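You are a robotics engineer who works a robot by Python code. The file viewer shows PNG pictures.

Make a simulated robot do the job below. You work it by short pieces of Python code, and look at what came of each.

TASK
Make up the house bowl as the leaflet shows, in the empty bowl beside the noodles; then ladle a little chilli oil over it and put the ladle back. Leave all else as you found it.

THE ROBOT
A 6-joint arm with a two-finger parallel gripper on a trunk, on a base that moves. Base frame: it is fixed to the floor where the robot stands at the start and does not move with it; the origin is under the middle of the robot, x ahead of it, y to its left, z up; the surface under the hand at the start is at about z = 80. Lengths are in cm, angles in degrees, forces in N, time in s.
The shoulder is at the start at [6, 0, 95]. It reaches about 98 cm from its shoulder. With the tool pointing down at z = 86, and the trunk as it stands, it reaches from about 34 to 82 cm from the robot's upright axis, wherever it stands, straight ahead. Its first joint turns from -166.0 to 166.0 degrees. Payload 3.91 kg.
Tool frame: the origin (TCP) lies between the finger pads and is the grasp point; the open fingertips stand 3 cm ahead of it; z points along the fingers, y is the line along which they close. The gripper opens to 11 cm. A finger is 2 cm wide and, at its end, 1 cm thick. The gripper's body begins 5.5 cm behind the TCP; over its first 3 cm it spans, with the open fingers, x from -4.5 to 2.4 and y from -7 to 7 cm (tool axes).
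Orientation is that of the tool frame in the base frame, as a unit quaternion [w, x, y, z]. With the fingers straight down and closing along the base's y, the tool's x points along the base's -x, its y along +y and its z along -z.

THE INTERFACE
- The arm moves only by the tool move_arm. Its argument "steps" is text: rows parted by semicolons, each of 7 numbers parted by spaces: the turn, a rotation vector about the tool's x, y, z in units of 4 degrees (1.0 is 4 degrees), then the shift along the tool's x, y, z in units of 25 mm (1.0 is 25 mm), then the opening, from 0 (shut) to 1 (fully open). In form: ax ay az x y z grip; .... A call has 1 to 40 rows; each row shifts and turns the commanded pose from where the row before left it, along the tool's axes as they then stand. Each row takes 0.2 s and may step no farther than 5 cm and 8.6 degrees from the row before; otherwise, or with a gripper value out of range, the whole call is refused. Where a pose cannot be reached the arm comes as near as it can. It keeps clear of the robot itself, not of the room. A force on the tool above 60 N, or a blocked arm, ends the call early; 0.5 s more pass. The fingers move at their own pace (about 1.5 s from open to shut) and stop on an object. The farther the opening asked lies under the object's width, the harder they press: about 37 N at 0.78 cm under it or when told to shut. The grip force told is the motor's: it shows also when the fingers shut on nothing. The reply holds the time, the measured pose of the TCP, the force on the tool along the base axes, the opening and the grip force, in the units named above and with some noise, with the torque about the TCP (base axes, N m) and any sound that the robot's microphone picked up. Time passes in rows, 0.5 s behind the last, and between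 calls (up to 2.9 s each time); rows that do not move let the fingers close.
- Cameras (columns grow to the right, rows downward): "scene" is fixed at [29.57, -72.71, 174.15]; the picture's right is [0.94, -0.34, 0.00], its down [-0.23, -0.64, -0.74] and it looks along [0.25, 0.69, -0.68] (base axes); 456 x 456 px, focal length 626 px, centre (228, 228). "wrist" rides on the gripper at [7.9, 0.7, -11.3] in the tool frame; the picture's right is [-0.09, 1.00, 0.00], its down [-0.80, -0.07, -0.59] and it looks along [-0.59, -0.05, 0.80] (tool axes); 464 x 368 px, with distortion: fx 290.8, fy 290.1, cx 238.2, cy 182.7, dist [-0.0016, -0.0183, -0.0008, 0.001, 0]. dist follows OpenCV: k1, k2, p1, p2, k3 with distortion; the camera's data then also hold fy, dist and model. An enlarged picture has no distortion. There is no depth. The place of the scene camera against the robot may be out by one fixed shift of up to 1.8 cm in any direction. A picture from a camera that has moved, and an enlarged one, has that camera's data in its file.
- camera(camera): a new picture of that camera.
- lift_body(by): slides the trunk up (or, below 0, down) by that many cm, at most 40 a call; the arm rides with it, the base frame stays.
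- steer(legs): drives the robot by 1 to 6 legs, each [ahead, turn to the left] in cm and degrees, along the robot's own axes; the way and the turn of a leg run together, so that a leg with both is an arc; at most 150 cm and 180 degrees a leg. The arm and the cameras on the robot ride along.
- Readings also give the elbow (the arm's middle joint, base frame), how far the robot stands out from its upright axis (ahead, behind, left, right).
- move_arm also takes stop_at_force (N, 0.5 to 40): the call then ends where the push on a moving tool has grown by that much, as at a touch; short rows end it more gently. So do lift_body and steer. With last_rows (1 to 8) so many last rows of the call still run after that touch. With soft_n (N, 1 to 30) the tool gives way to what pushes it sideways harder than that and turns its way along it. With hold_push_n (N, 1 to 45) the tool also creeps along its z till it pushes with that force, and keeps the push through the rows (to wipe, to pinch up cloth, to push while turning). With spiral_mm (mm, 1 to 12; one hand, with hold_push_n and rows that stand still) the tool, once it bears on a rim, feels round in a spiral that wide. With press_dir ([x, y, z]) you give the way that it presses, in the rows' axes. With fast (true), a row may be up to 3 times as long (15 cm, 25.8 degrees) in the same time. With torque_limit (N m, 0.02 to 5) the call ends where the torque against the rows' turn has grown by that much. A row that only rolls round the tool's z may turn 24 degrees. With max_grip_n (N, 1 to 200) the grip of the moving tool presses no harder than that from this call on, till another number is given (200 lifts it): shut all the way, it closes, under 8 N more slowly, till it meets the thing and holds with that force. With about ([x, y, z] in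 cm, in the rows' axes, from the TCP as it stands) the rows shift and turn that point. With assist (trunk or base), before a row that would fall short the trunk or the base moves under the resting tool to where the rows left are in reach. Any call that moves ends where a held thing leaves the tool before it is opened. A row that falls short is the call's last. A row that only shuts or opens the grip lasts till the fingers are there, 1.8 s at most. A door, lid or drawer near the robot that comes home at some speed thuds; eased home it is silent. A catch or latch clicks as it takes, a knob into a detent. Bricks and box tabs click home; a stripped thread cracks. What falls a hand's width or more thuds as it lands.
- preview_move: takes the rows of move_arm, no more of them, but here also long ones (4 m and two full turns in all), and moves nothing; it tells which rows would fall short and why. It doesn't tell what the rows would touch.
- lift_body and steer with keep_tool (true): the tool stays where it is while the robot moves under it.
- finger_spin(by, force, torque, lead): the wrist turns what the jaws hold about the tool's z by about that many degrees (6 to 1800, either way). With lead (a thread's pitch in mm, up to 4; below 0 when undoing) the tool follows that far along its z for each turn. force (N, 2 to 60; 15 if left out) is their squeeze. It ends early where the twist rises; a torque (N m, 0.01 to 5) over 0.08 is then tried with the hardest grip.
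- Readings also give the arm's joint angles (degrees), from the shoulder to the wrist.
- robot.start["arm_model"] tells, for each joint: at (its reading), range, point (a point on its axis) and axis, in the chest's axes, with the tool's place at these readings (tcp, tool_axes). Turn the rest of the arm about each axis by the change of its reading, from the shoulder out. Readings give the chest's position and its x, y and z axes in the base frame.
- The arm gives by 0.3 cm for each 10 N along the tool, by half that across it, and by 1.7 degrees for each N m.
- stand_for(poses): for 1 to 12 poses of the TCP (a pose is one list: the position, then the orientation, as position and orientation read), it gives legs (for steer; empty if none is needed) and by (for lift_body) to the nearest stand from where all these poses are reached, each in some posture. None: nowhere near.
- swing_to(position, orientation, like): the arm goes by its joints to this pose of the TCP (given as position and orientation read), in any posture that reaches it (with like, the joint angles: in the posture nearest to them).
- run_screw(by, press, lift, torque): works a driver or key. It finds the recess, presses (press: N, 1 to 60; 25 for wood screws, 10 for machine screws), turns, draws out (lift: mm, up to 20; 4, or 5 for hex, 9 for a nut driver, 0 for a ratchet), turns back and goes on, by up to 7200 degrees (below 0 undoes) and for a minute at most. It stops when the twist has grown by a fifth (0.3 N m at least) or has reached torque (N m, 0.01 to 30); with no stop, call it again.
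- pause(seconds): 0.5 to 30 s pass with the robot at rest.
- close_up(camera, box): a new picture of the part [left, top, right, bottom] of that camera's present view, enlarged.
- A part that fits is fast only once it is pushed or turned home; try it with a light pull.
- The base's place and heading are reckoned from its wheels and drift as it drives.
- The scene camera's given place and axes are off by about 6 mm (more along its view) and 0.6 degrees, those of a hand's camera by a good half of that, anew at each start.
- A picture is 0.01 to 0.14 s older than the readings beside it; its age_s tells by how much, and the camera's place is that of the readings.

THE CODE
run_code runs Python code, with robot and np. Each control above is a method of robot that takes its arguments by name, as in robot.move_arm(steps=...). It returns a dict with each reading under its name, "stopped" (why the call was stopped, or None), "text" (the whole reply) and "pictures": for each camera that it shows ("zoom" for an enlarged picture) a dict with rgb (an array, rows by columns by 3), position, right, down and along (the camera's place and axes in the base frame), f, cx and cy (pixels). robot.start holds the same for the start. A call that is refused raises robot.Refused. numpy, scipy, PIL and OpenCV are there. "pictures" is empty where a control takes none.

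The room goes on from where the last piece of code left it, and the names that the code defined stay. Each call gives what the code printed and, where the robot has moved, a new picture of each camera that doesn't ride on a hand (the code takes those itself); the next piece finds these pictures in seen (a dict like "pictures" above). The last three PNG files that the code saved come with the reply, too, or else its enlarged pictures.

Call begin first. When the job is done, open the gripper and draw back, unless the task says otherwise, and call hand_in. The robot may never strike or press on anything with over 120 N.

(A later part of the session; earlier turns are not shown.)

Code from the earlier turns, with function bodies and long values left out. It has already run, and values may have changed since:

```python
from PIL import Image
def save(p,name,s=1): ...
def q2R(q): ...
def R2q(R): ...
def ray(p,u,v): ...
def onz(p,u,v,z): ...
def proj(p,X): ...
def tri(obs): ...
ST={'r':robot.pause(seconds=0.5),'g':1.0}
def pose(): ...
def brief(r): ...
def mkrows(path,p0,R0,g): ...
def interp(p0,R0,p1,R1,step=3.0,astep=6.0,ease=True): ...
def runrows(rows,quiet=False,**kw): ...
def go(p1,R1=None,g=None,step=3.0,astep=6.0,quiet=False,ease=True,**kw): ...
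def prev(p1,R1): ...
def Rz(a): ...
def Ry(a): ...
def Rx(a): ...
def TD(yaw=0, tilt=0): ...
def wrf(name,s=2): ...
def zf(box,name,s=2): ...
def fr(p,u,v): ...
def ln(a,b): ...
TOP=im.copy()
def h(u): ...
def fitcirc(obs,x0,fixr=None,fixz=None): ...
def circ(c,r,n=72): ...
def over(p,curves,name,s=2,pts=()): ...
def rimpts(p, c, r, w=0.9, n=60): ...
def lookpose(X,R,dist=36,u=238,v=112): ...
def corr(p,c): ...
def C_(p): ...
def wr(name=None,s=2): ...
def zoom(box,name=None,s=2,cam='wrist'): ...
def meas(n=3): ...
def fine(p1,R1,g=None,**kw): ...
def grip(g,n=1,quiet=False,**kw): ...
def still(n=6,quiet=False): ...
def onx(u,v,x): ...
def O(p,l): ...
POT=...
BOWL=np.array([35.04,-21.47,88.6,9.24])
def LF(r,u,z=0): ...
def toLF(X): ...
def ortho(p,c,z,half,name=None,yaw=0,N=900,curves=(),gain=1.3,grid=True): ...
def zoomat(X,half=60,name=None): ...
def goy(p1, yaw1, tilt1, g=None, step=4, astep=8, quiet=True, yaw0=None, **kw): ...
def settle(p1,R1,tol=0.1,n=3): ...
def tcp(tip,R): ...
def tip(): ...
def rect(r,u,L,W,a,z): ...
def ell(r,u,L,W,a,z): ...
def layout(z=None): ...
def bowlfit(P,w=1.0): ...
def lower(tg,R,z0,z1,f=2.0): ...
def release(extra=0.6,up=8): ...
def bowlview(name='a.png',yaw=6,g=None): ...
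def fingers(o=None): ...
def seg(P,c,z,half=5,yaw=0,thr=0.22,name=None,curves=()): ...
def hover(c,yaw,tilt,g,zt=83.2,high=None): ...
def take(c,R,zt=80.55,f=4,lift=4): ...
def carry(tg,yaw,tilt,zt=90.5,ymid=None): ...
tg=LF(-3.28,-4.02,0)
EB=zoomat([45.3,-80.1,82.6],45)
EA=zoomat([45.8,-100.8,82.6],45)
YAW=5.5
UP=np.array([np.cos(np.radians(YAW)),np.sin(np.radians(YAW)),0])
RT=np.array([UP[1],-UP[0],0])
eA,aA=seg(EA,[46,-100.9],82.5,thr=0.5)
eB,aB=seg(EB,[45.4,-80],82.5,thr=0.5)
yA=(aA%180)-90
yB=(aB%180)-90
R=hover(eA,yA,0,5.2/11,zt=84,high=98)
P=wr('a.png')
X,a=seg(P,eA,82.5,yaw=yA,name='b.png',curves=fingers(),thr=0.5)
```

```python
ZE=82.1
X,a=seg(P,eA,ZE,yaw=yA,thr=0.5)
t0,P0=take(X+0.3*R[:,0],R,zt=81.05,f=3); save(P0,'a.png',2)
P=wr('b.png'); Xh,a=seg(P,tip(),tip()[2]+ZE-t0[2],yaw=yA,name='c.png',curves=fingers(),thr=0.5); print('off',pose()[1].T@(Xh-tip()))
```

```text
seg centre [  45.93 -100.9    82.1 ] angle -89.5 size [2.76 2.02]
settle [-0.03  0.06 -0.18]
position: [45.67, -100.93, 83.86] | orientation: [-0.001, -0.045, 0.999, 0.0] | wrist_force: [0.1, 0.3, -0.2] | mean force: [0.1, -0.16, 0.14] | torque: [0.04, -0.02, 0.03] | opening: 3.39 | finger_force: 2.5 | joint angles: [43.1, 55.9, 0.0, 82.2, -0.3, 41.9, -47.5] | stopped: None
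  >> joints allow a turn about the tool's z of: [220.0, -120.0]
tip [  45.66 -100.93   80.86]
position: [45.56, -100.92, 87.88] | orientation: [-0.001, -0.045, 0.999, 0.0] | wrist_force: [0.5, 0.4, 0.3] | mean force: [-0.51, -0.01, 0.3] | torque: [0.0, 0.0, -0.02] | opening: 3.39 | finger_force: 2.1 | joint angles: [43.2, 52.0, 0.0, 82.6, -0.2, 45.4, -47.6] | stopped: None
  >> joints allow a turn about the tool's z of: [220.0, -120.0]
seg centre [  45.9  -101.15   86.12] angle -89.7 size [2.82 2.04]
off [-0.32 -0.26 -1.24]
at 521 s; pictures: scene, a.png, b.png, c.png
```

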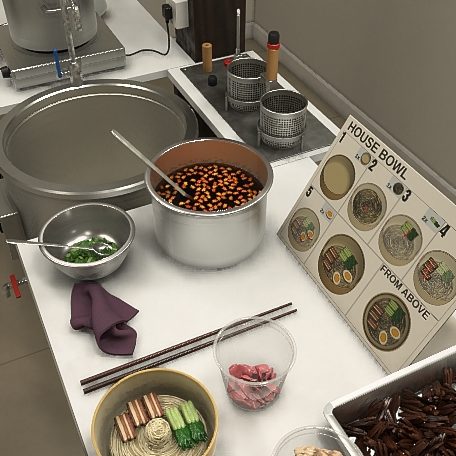

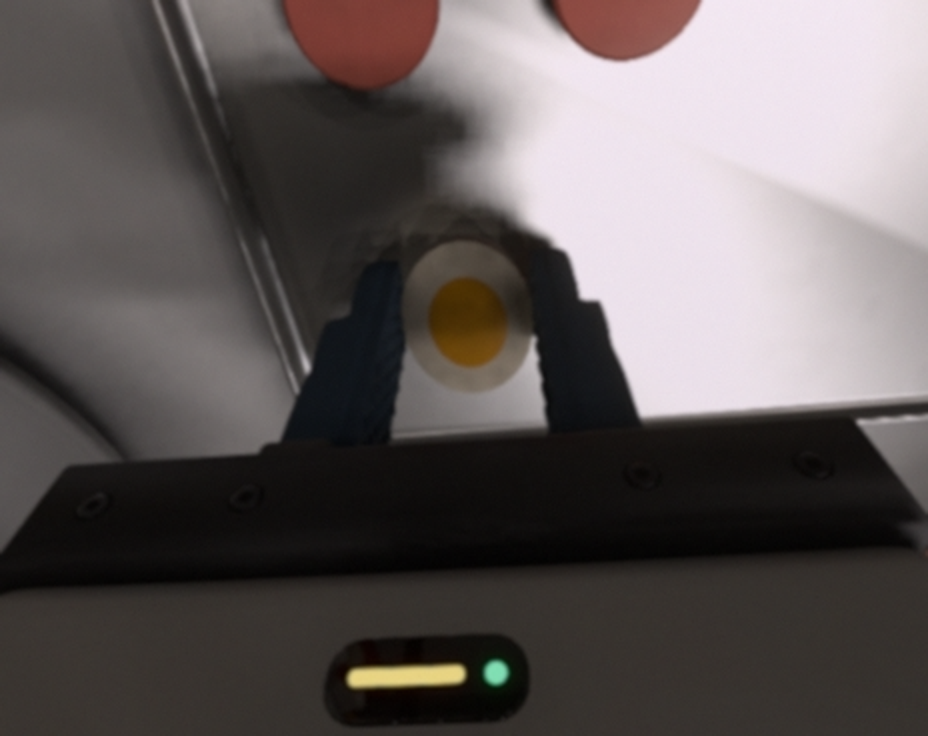

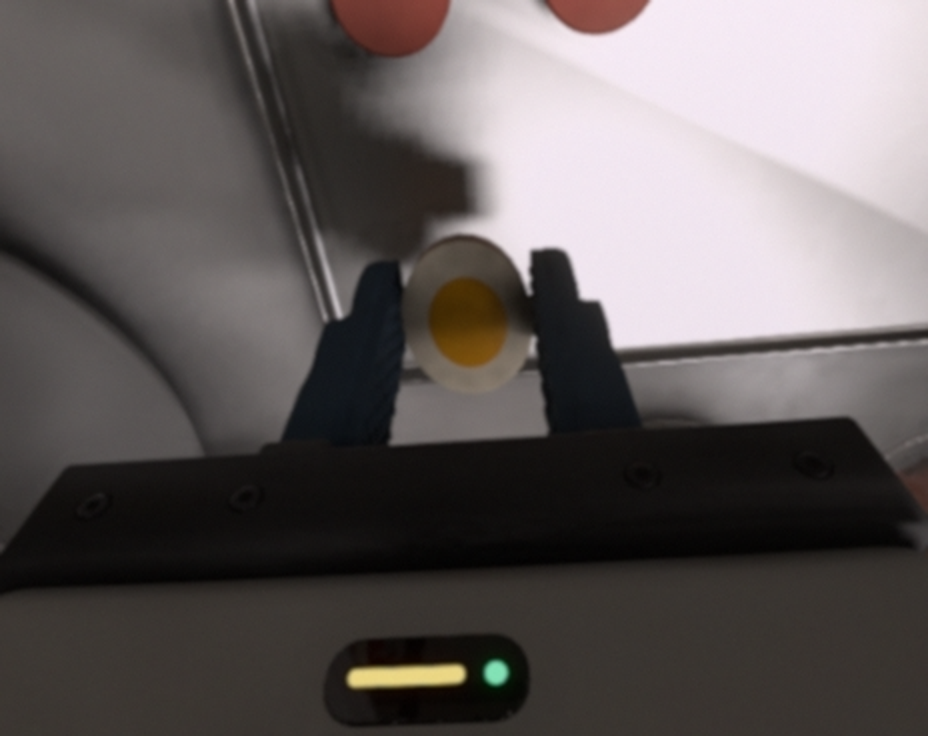

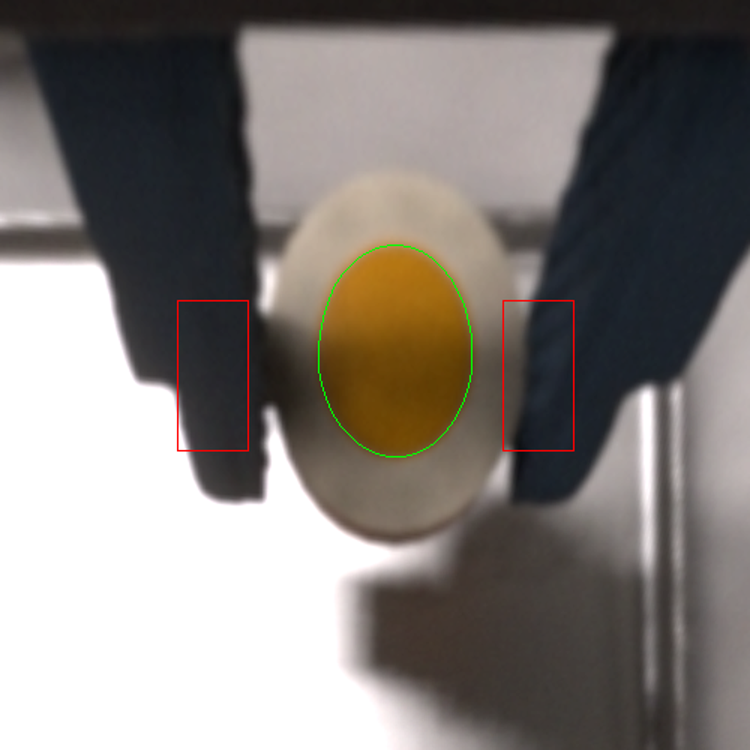

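```python
tg=LF(5.25,0.0,0)
R=carry(tg,YAW+90,0,zt=89)
P=wr(); d=bowlfit(P); over(P,[circ(BOWL[:3],BOWL[3])]+layout()[5:],'a.png')
f=ortho(P,LF(4.5,0),85.5,7,'c.png',yaw=YAW,curves=fingers(4.0)+layout(),gain=1.4)
```

```text
settle [0.12 0.04 0.02]
3.39 [-41.0, 32.7, 0.0, 114.6, 0.2, 32.4, -54.6]
rim pts 64 offset [ 0.14 -0.22  0.  ] err 0.034
at 531 s; pictures: scene, a.png, c.png
```

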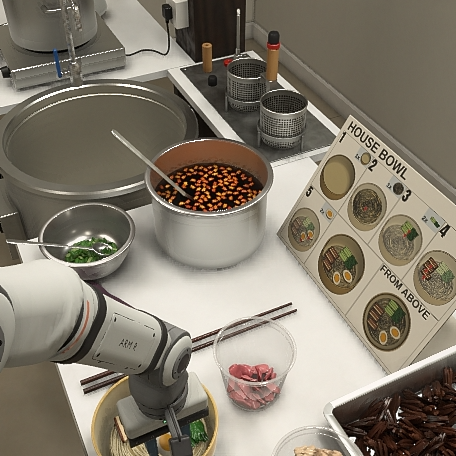

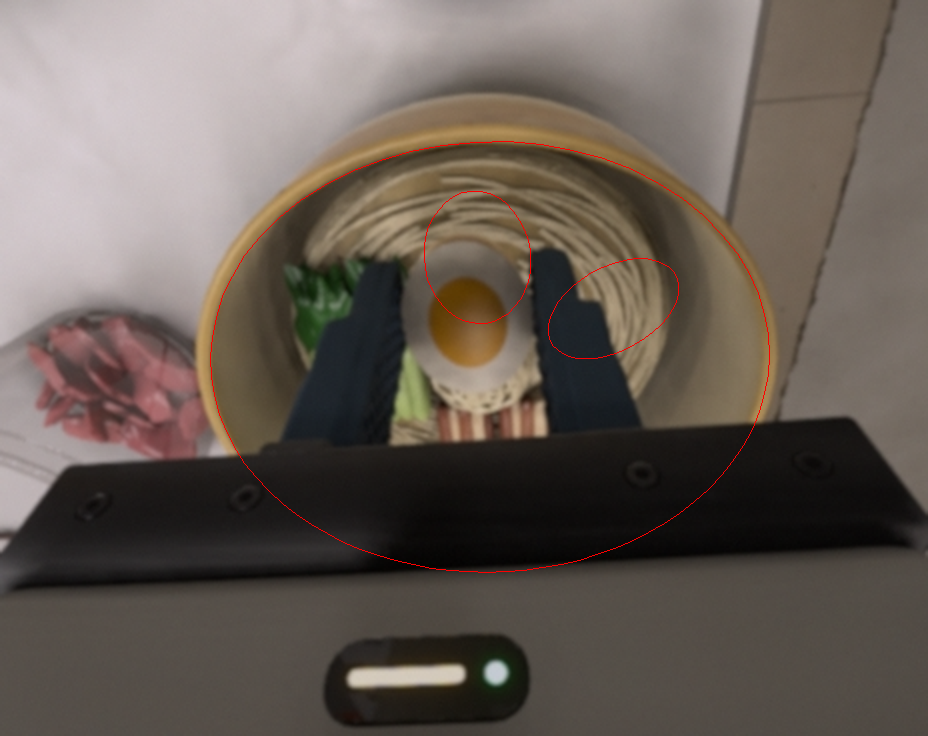

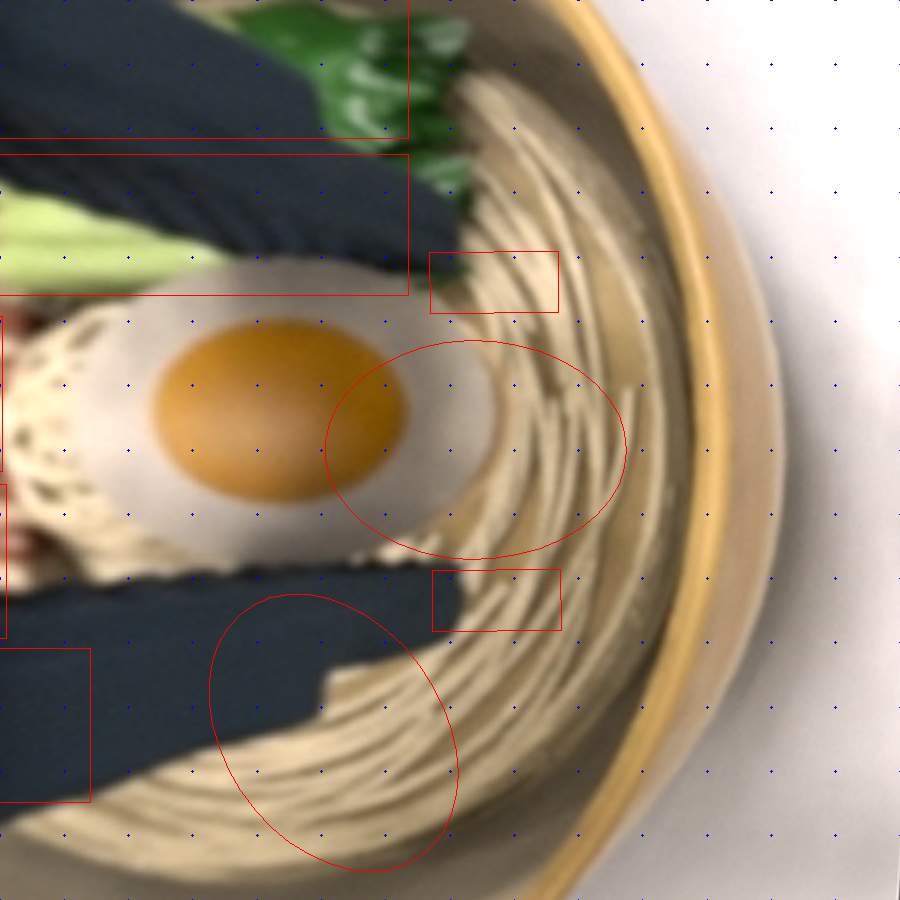

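```python
tg=LF(5.52,0.0,0)
lower(tg,R,86.6,84.7,f=1.8)
P=wr('a.png')
```

```text
settled [ 0.01  0.   -0.08]
position: [35.16, -26.86, 87.79] | orientation: [0.0, 0.74, -0.672, -0.002] | wrist_force: [0.0, 0.0, -0.7] | mean force: [-0.09, -0.2, -0.49] | torque: [0.04, 0.01, 0.04] | opening: 3.39 | finger_force: 2.2 | joint angles: [-40.7, 37.6, 0.0, 115.1, 0.7, 27.4, -54.8] | stopped: None
  >> joints allow a turn about the tool's z of: [220.0, -110.0]
tip [ 35.15 -26.85  84.79] LF [ 5.59 -0.29 84.79]
at 539 s; pictures: scene, a.png
```

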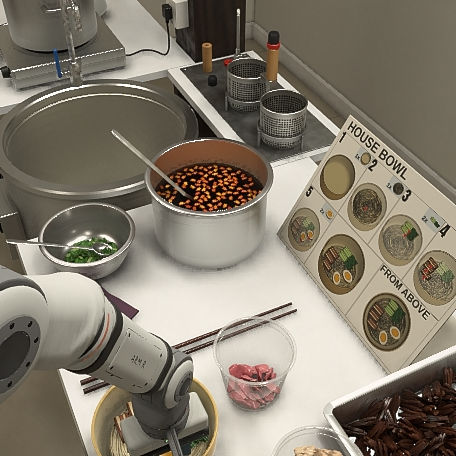

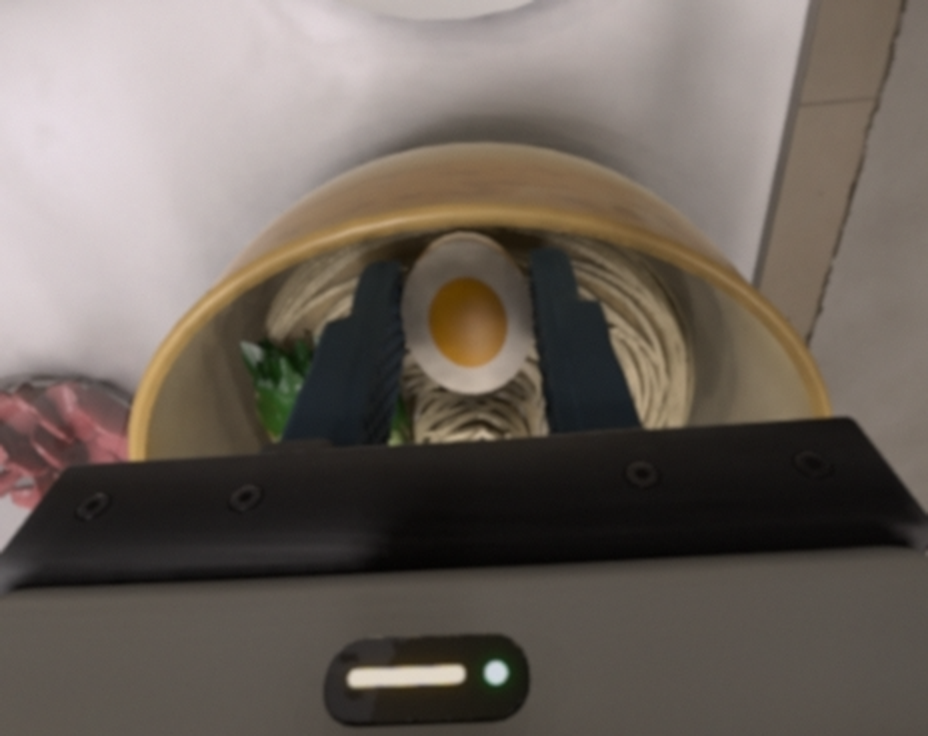

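```python
go(tcp(LF(5.5,0.0,84.95),R),R,quiet=True); still(3,True); print(toLF(tip()))
p,_=pose()
r=go(p-[0,0,0.55],R,step=0.08,ease=False,stop_at_force=1.5,quiet=True); still(8); print(toLF(tip()))
P=wr('a.png')
```

```text
[ 5.56  0.26 84.98]
position: [35.76, -26.65, 87.87] | orientation: [0.0, 0.74, -0.672, -0.002] | wrist_force: [-1.0, -0.8, -0.3] | torque: [-0.01, 0.01, 0.01] | opening: 3.39 | finger_force: 2.4 | joint angles: [-40.5, 37.9, 0.0, 114.5, 0.7, 27.7, -55.0] | stopped: stopped in row 4: the force on the tool changed by as much as was asked; the commanded pose now lies on the row's line, as far along as the tool got
  >> joints allow a turn about the tool's z of: [220.0, -110.0]
  >> stopped in row 4: the force on the tool changed by as much as was asked; the commanded pose now lies on the row's line, as far along as the tool got
position: [35.76, -26.65, 87.87] | orientation: [0.0, 0.74, -0.672, -0.002] | wrist_force: [-0.1, -0.4, 0.5] | mean force: [0.01, 0.02, 0.02] | torque: [-0.01, -0.04, -0.02] | opening: 3.39 | finger_force: 2.8 | joint angles: [-40.5, 37.9, 0.0, 114.5, 0.7, 27.7, -55.0] | stopped: None
  >> joints allow a turn about the tool's z of: [220.0, -110.0]
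[ 5.44  0.33 84.87]
at 543 s; pictures: scene, a.png
```

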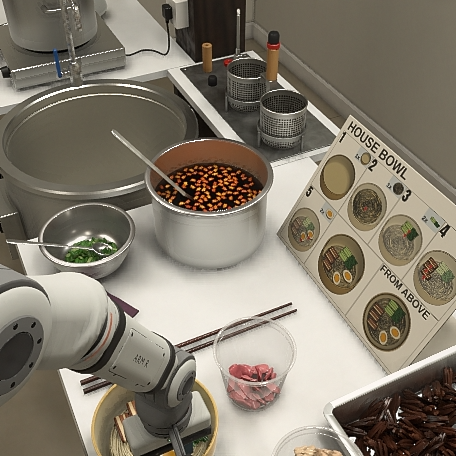

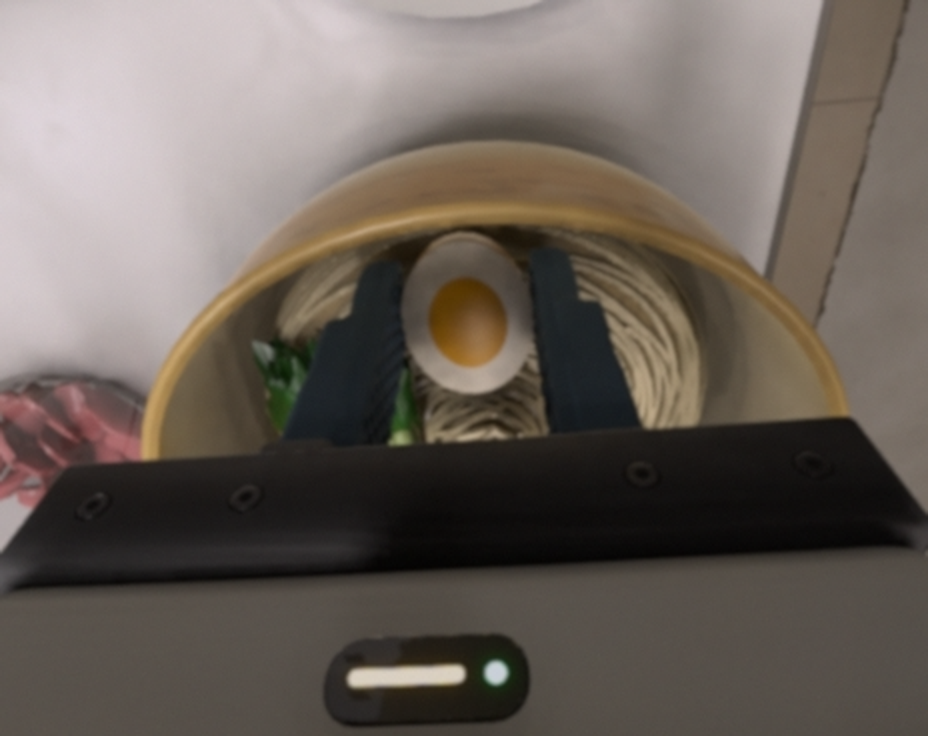

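```python
p,_=pose(); go(p-[0,0,0.18]-0.1*UP,R,quiet=True); still(8); print(toLF(tip()))
release(0.7)
P,d,f=bowlview('a.png',g=0.7)
```

```text
position: [35.5, -26.61, 87.65] | orientation: [-0.001, 0.74, -0.672, 0.002] | wrist_force: [0.1, 0.0, 2.6] | mean force: [0.38, -0.15, 2.81] | torque: [0.01, -0.02, 0.0] | opening: 3.38 | finger_force: 2.3 | joint angles: [-40.9, 37.9, 0.0, 114.7, -0.3, 27.1, -53.8] | stopped: None
  >> joints allow a turn about the tool's z of: [220.0, -120.0]
[ 5.39  0.1  84.65]
position: [35.55, -26.51, 87.61] | orientation: [-0.001, 0.74, -0.672, 0.002] | wrist_force: [-0.1, 0.4, 0.1] | mean force: [-0.14, 0.18, 0.2] | torque: [-0.01, -0.02, -0.03] | opening: 4.08 | finger_force: 0.0 | joint angles: [-40.9, 38.0, 0.0, 114.8, -0.3, 27.0, -53.8] | stopped: None
  >> joints allow a turn about the tool's z of: [220.0, -120.0]
rim pts 110 offset [ 0.   -0.01  0.  ] err 0.024
at 555 s; pictures: scene, a.png
```

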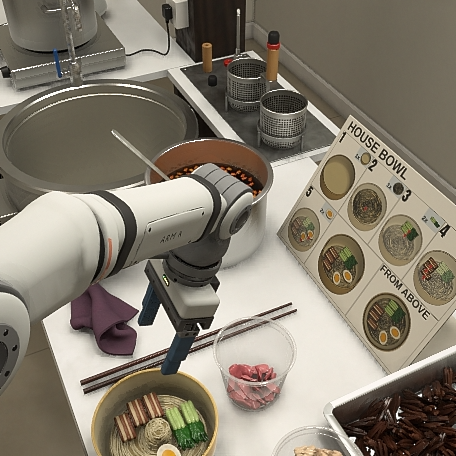

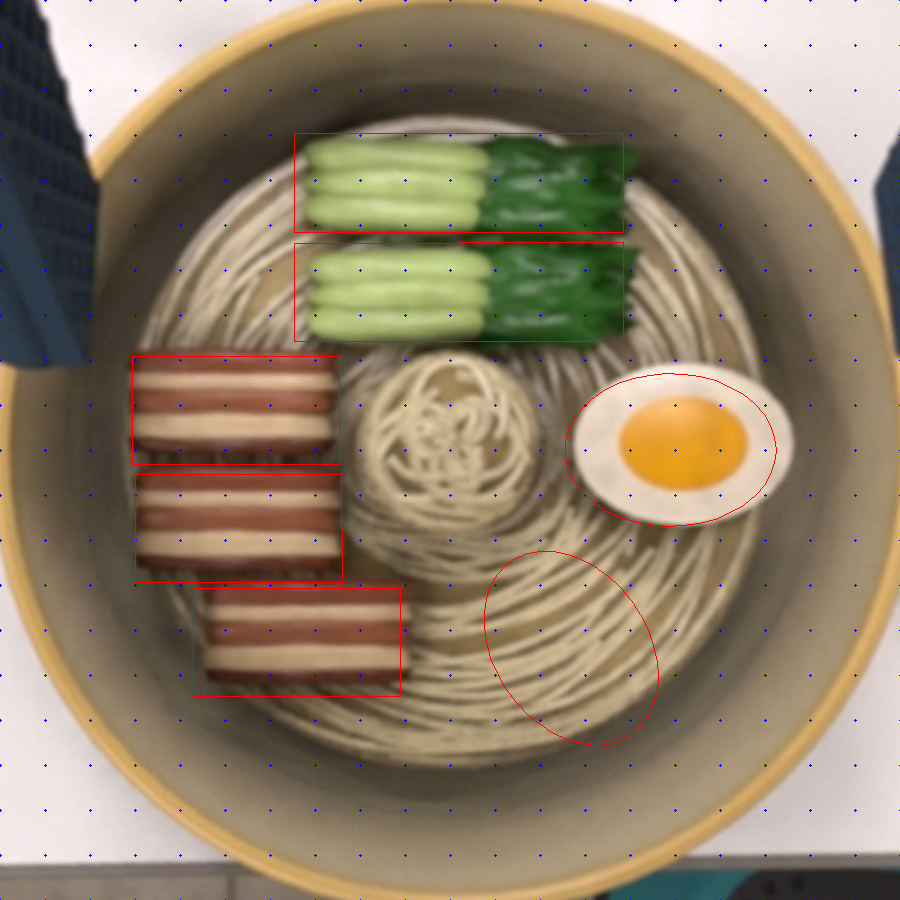

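```python
goy([44,-60,111],yB,0)
R=TD(yB,0)@Rx(-7); c=np.array([eB[0],eB[1],0])
go(tcp(c+[0,0,100],R),R,g=4.4/11,quiet=True)
go(tcp(c+[0,0,88],R),R,step=2,quiet=True)
P=wr('a.png')
print(settle(tcp(c+[0,0,88],R),R,tol=0.2))
def bodyclear(cyl):
    p,R=pose(); out=[]
    for x in (2.4,-2.4):
        for y in (5.8,-5.8):
            for z in (-5.5,-8.5,-11):
                X=p+R@[x,y,z]; out.append((round(np.hypot(*(X[:2]-cyl[:2]))-cyl[3],1),round(X[2],1)))
    return sorted(out)[:4]
print(bodyclear(POT))
over(P,[circ(POT[:3],POT[3])],'a.png')
go(tcp(c+[0,0,84],R),R,step=0.6,stop_at_force=3)
print(settle(tcp(c+[0,0,84],R),R,tol=0.2)); print(bodyclear(POT))
P=wr(); over(P,[circ(POT[:3],POT[3])],'b.png'); X,a=seg(P,eB,ZE,yaw=yB,name='c.png',curves=fingers(),thr=0.5)
```

```text
[ 0.05 -0.05 -0.04]
[(np.float64(2.0), np.float64(97.1)), (np.float64(2.4), np.float64(100.1)), (np.float64(2.7), np.float64(102.6)), (np.float64(3.2), np.float64(97.1))]
position: [45.5, -80.4, 87.2] | orientation: [-0.006, -0.104, 0.993, 0.059] | wrist_force: [-0.5, 0.1, -0.6] | torque: [-0.04, -0.01, -0.03] | opening: 4.32 | finger_force: 0.0 | joint angles: [28.3, 42.4, 0.0, 105.8, 8.9, 36.4, -47.0] | stopped: None
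  >> joints allow a turn about the tool's z of: [220.0, -120.0]
[-0.09 -0.13 -0.12]
[(np.float64(2.0), np.float64(93.0)), (np.float64(2.4), np.float64(96.0)), (np.float64(2.7), np.float64(98.5)), (np.float64(3.1), np.float64(93.0))]
seg centre [ 45.42 -80.13  82.1 ] angle 86.6 size [2.01 2.63]
at 567 s; pictures: scene, a.png, b.png, c.png
```

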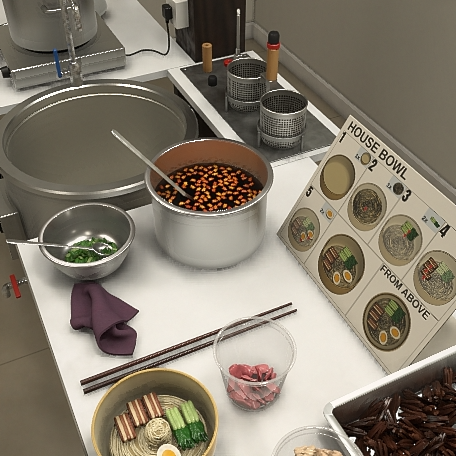

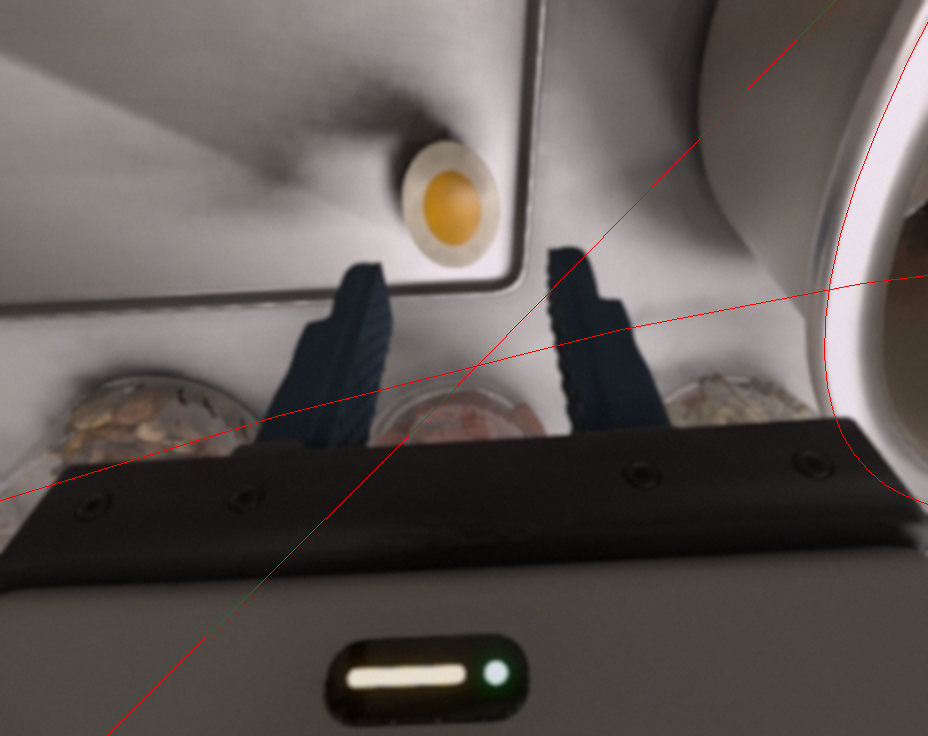

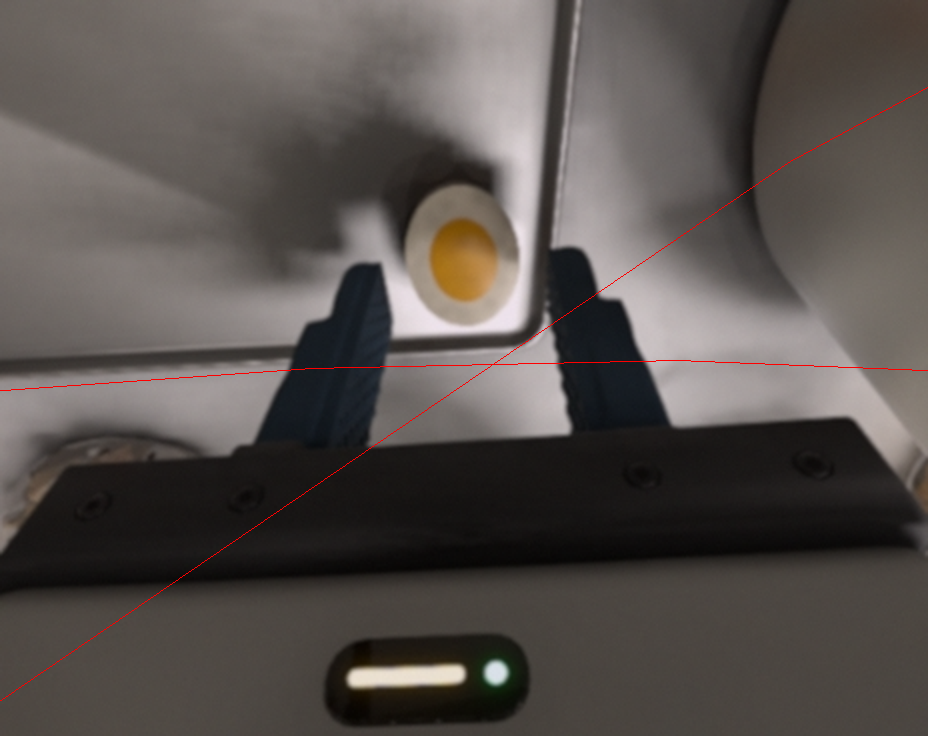

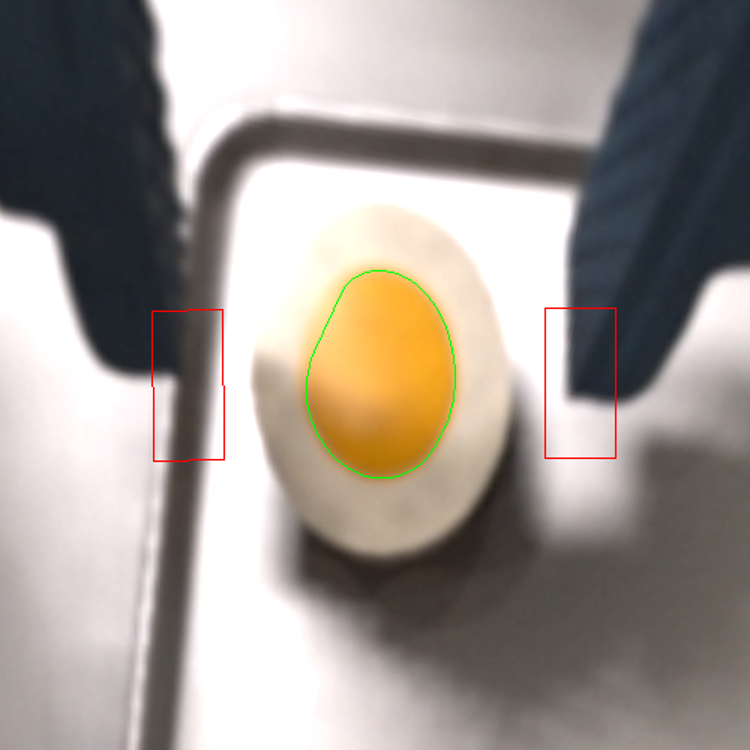

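```python
t0,P0=take(X+0.25*R[:,0]+0.08*R[:,1],R,zt=81.05,f=3); save(P0,'a.png',2)
P=wr('b.png'); Xh,a=seg(P,tip(),tip()[2]+ZE-t0[2],yaw=yB,name='c.png',curves=fingers(),thr=0.45); print('off',Rz(yB).T@(Xh-tip()))
```

```text
settle [-0.    0.03  0.04]
position: [45.2, -80.39, 84.03] | orientation: [-0.007, -0.104, 0.993, 0.059] | wrist_force: [-0.2, -0.6, 1.1] | mean force: [-0.4, -0.15, 0.8] | torque: [0.03, -0.01, 0.01] | opening: 3.32 | finger_force: 4.5 | joint angles: [28.3, 45.8, 0.0, 105.9, 9.6, 33.1, -47.9] | stopped: None
  >> joints allow a turn about the tool's z of: [220.0, -120.0]
tip [ 45.12 -80.04  81.05]
position: [45.14, -80.33, 88.19] | orientation: [-0.01, -0.099, 0.993, 0.06] | wrist_force: [-0.5, 0.0, -0.4] | mean force: [-0.01, 0.48, -0.52] | torque: [0.02, -0.02, 0.01] | opening: 3.32 | finger_force: 4.9 | joint angles: [28.4, 41.2, 0.0, 106.2, 8.5, 37.7, -46.2] | stopped: None
  >> joints allow a turn about the tool's z of: [220.0, -120.0]
seg centre [ 45.25 -80.31  86.26] angle 87.0 size [1.96 2.74]
off [ 0.14 -0.37  1.05]
at 577 s; pictures: scene, a.png, b.png, c.png
```

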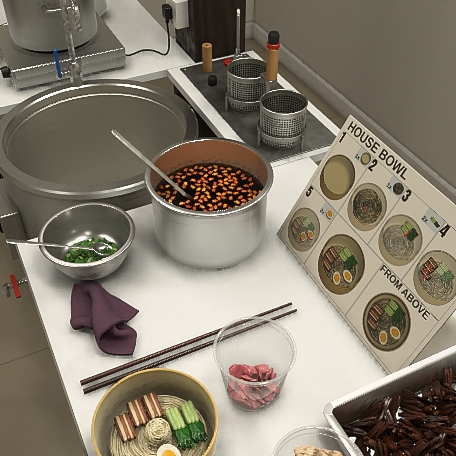

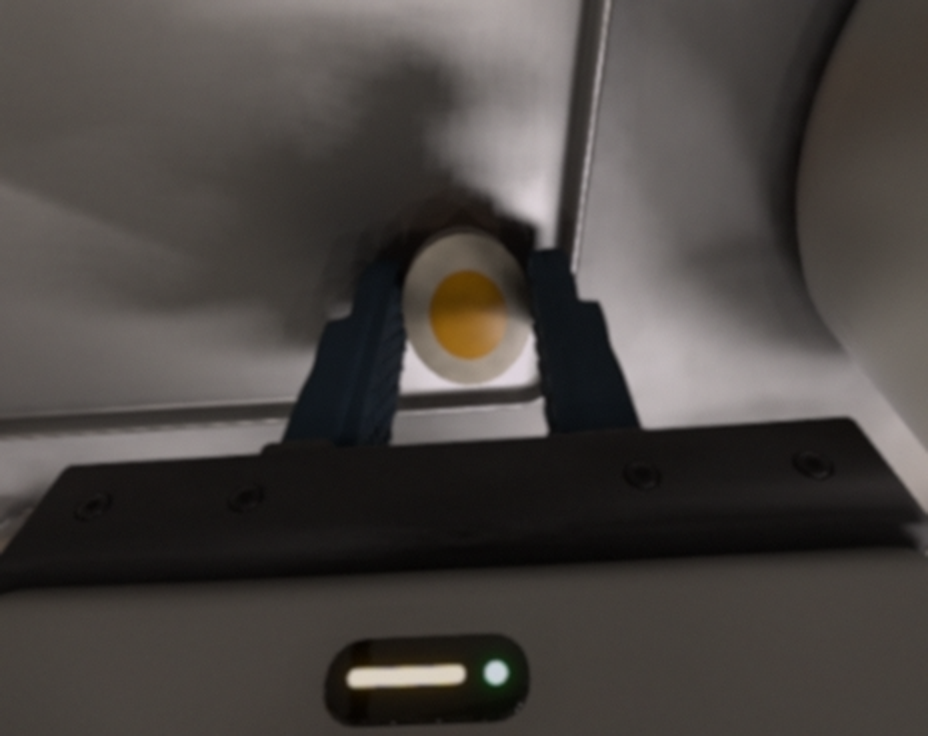

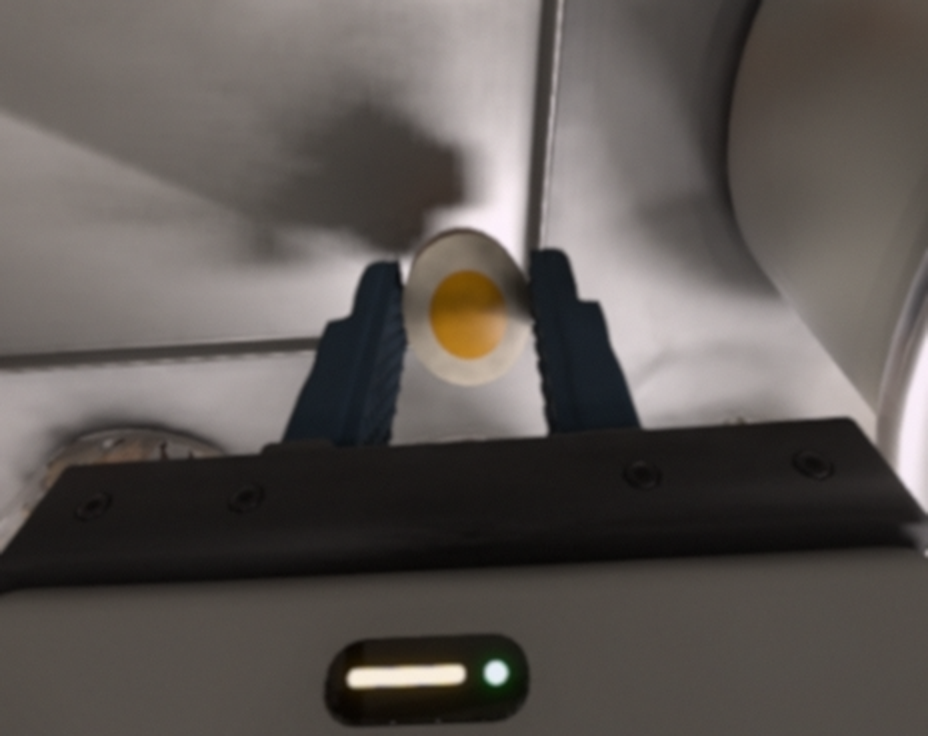

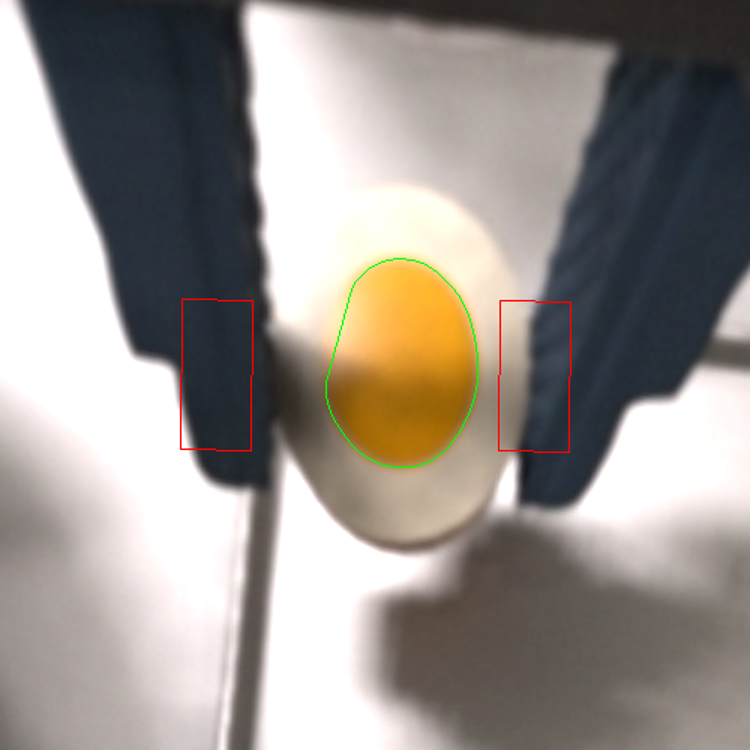

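```python
p,_=pose(); go([p[0]+0.5,p[1]-1.5,107],R,step=2.5,quiet=True)
yp=YAW+35; R=TD(yp,0)@Rx(-7)
tg=LF(2.6,-4.42,0)-Rz(yp)@[0.15,-0.2,0]
go(tcp(tg+[0,0,103],R),R,step=3.5,quiet=True)
go(tcp(tg+[0,0,89],R),R,step=2,quiet=True); print(settle(tcp(tg+[0,0,89],R),R,tol=0.15))
P=wr(); d=bowlfit(P); over(P,[circ(BOWL[:3],BOWL[3])]+layout()[5:],'a.png')
f=ortho(P,LF(2.5,-3),86.0,7,'c.png',yaw=YAW,curves=fingers(4.0)+layout(),gain=1.4)
```

```text
[ 0.06 -0.11 -0.06]
rim pts 63 offset [-0.23 -0.19  0.  ] err 0.024
at 588 s; pictures: scene, a.png, c.png
```

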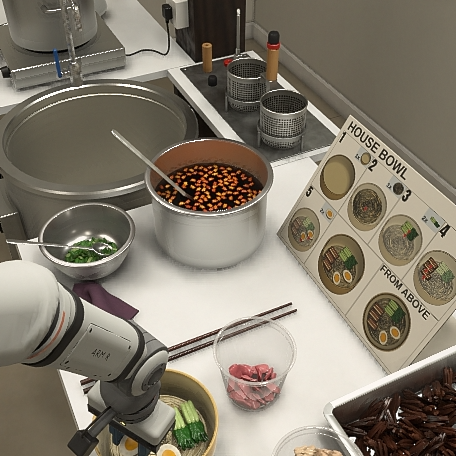

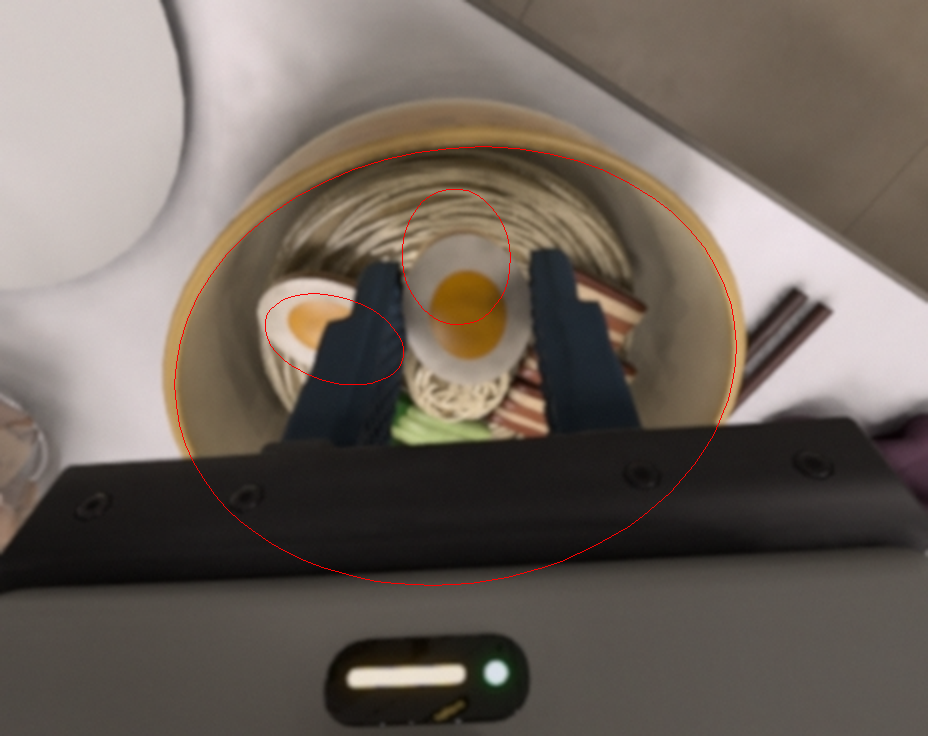

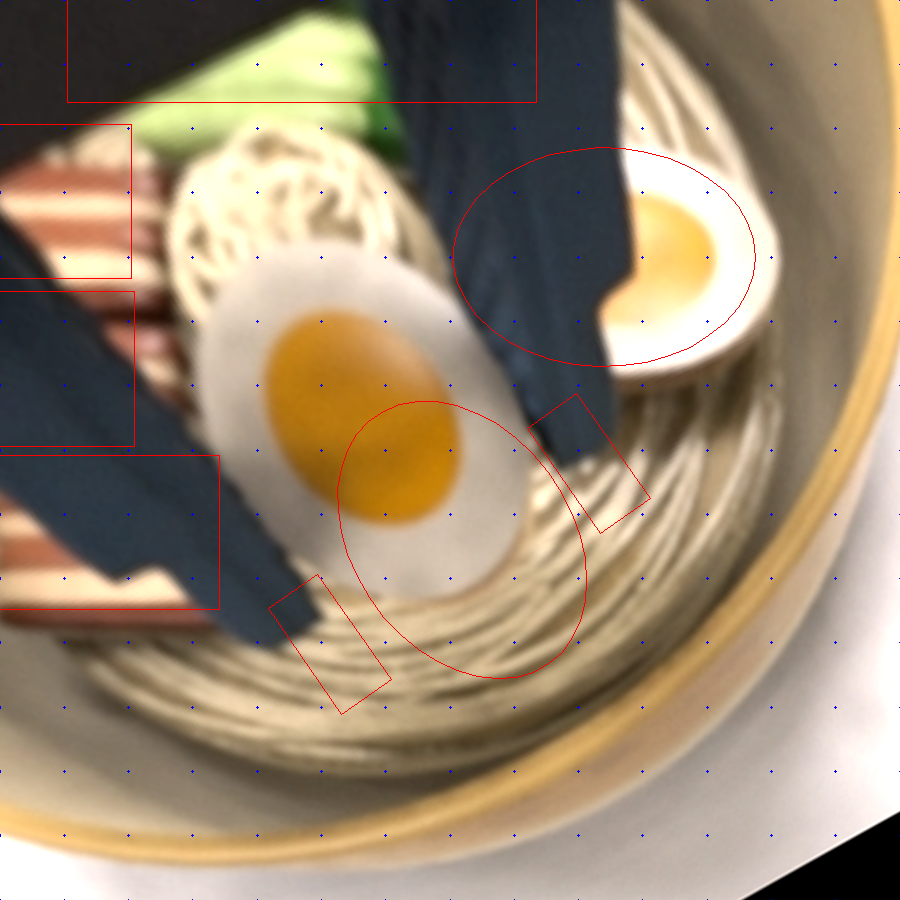

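```python
lower(tg+d-0.1*RT,R,86.8,84.75,f=2.0)
P=wr('a.png')
```

```text
settled [-0.11 -0.   -0.03]
position: [30.43, -24.53, 88.16] | orientation: [-0.022, -0.346, 0.936, 0.058] | wrist_force: [-0.6, 0.0, 0.4] | torque: [0.02, -0.06, 0.02] | opening: 3.32 | finger_force: 4.5 | joint angles: [-43.9, 35.8, 0.0, 119.0, 16.1, 25.8, -10.7] | stopped: stopped in row 16: the force on the tool changed by as much as was asked; the commanded pose now lies on the row's line, as far along as the tool got
  >> joints allow a turn about the tool's z of: [180.0, -160.0]
  >> stopped in row 16: the force on the tool changed by as much as was asked; the commanded pose now lies on the row's line, as far along as the tool got
position: [30.43, -24.53, 88.16] | orientation: [-0.022, -0.346, 0.936, 0.058] | wrist_force: [-0.4, 0.6, 1.3] | mean force: [0.07, 0.09, 0.74] | torque: [0.0, -0.01, 0.02] | opening: 3.32 | finger_force: 4.7 | joint angles: [-43.9, 35.8, 0.0, 119.0, 16.1, 25.8, -10.7] | stopped: None
  >> joints allow a turn about the tool's z of: [180.0, -160.0]
tip [ 30.19 -24.25  85.18] LF [ 2.52 -4.98 85.18]
at 595 s; pictures: scene, a.png
```

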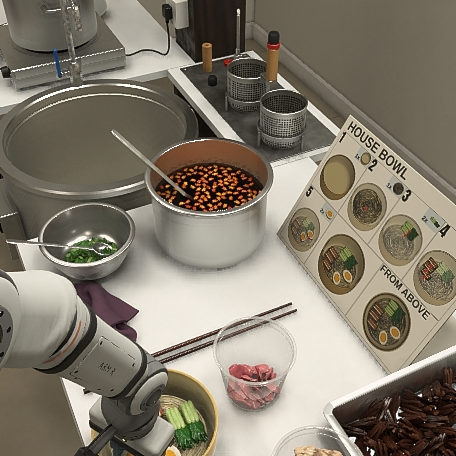

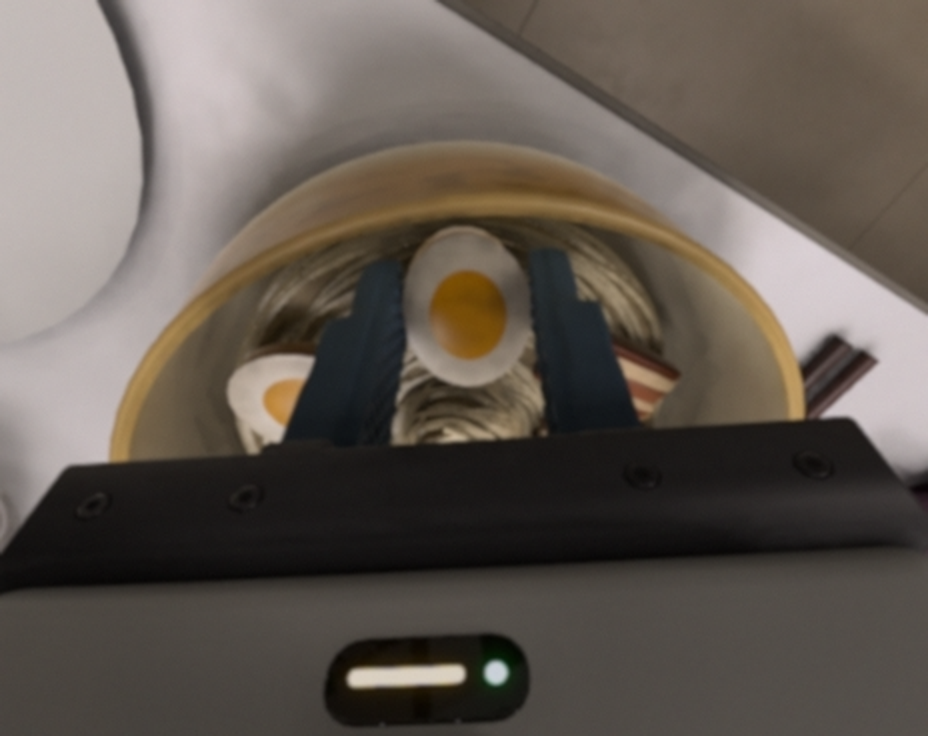

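```python
o=ST['r']['opening']; grip((o+0.75)/11,1,True); still(4,True)
p,R=pose(); go(p-2.5*R[:,2],R,step=0.5,ease=False,quiet=True); go(p-2.5*R[:,2]+[0,0,8],R,step=2,quiet=True)
go(pose()[0]+[0,0,5],TD(yp,0),quiet=True)
P,d,f=bowlview('a.png',g=1.0)
ortho(P,BOWL[:2]+d[:2],85.5,12.6,'b.png',yaw=YAW,gain=1.1,grid=False)
Image.fromarray(np.hstack([np.array(Image.open('b.png').resize((600,600))),np.array(Image.fromarray(TOP).resize((600,600)))])).save('b.png')
```

```text
rim pts 120 offset [-0.05  0.04  0.  ] err 0.014
at 604 s; pictures: scene, a.png, b.png
```

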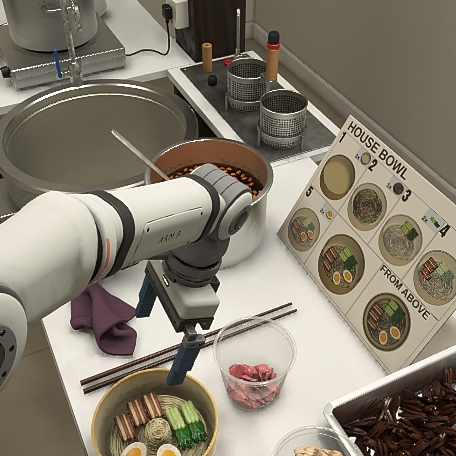

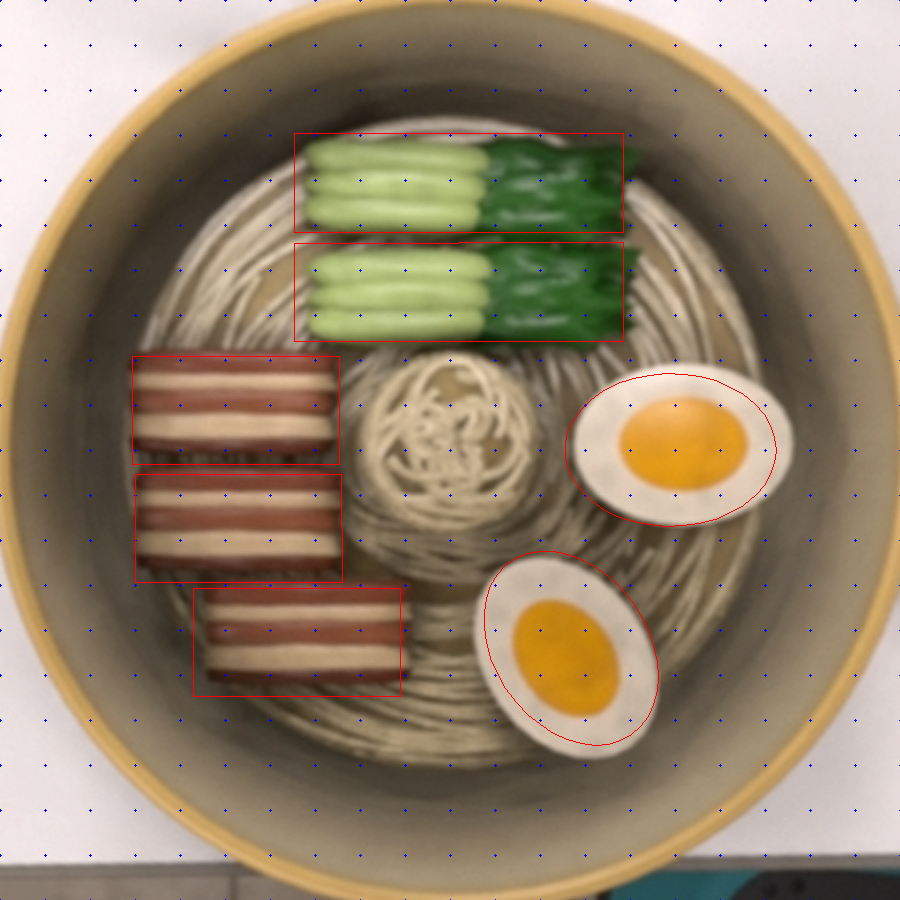

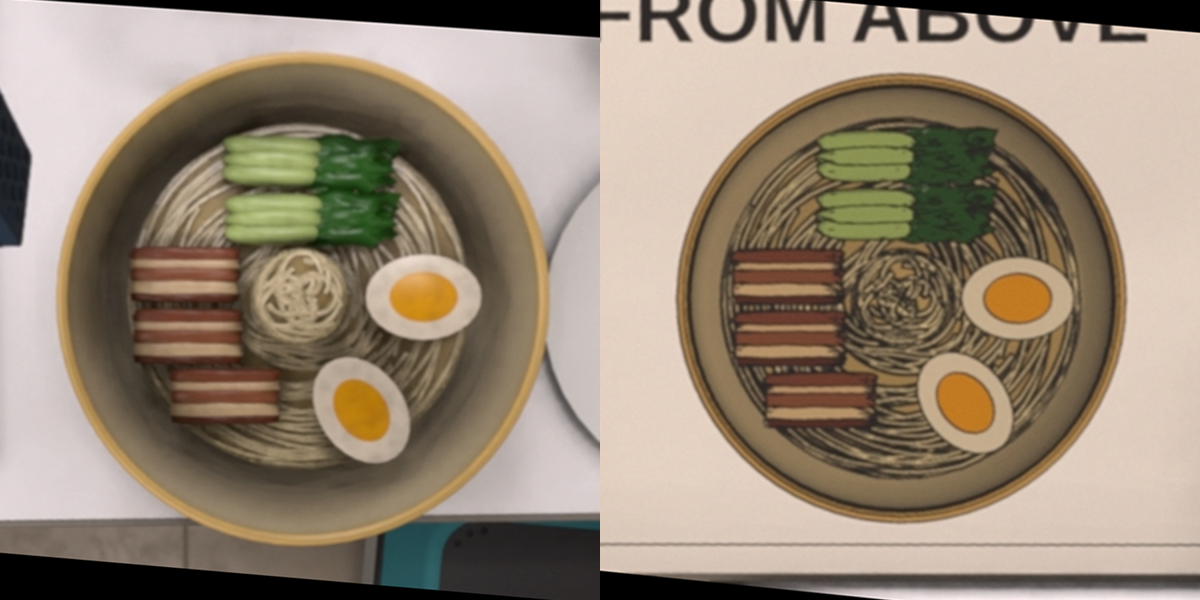

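```python
goy([33,-58,125],0,0)
r=robot.steer(legs=[[-8,0],[0,90],[58,0],[0,-90]]); ST['r']=r; print(r['robot x, y, heading'],r['stopped'])
R=TD(0,0); goy([40,20,128],0,0)
O1=wr('a.png')
Sz=zoom([100,115,290,275],'b.png',cam='scene')
```

```text
[-15.11, -0.03, 2.0] None
at 622 s; pictures: scene, a.png, b.png
```

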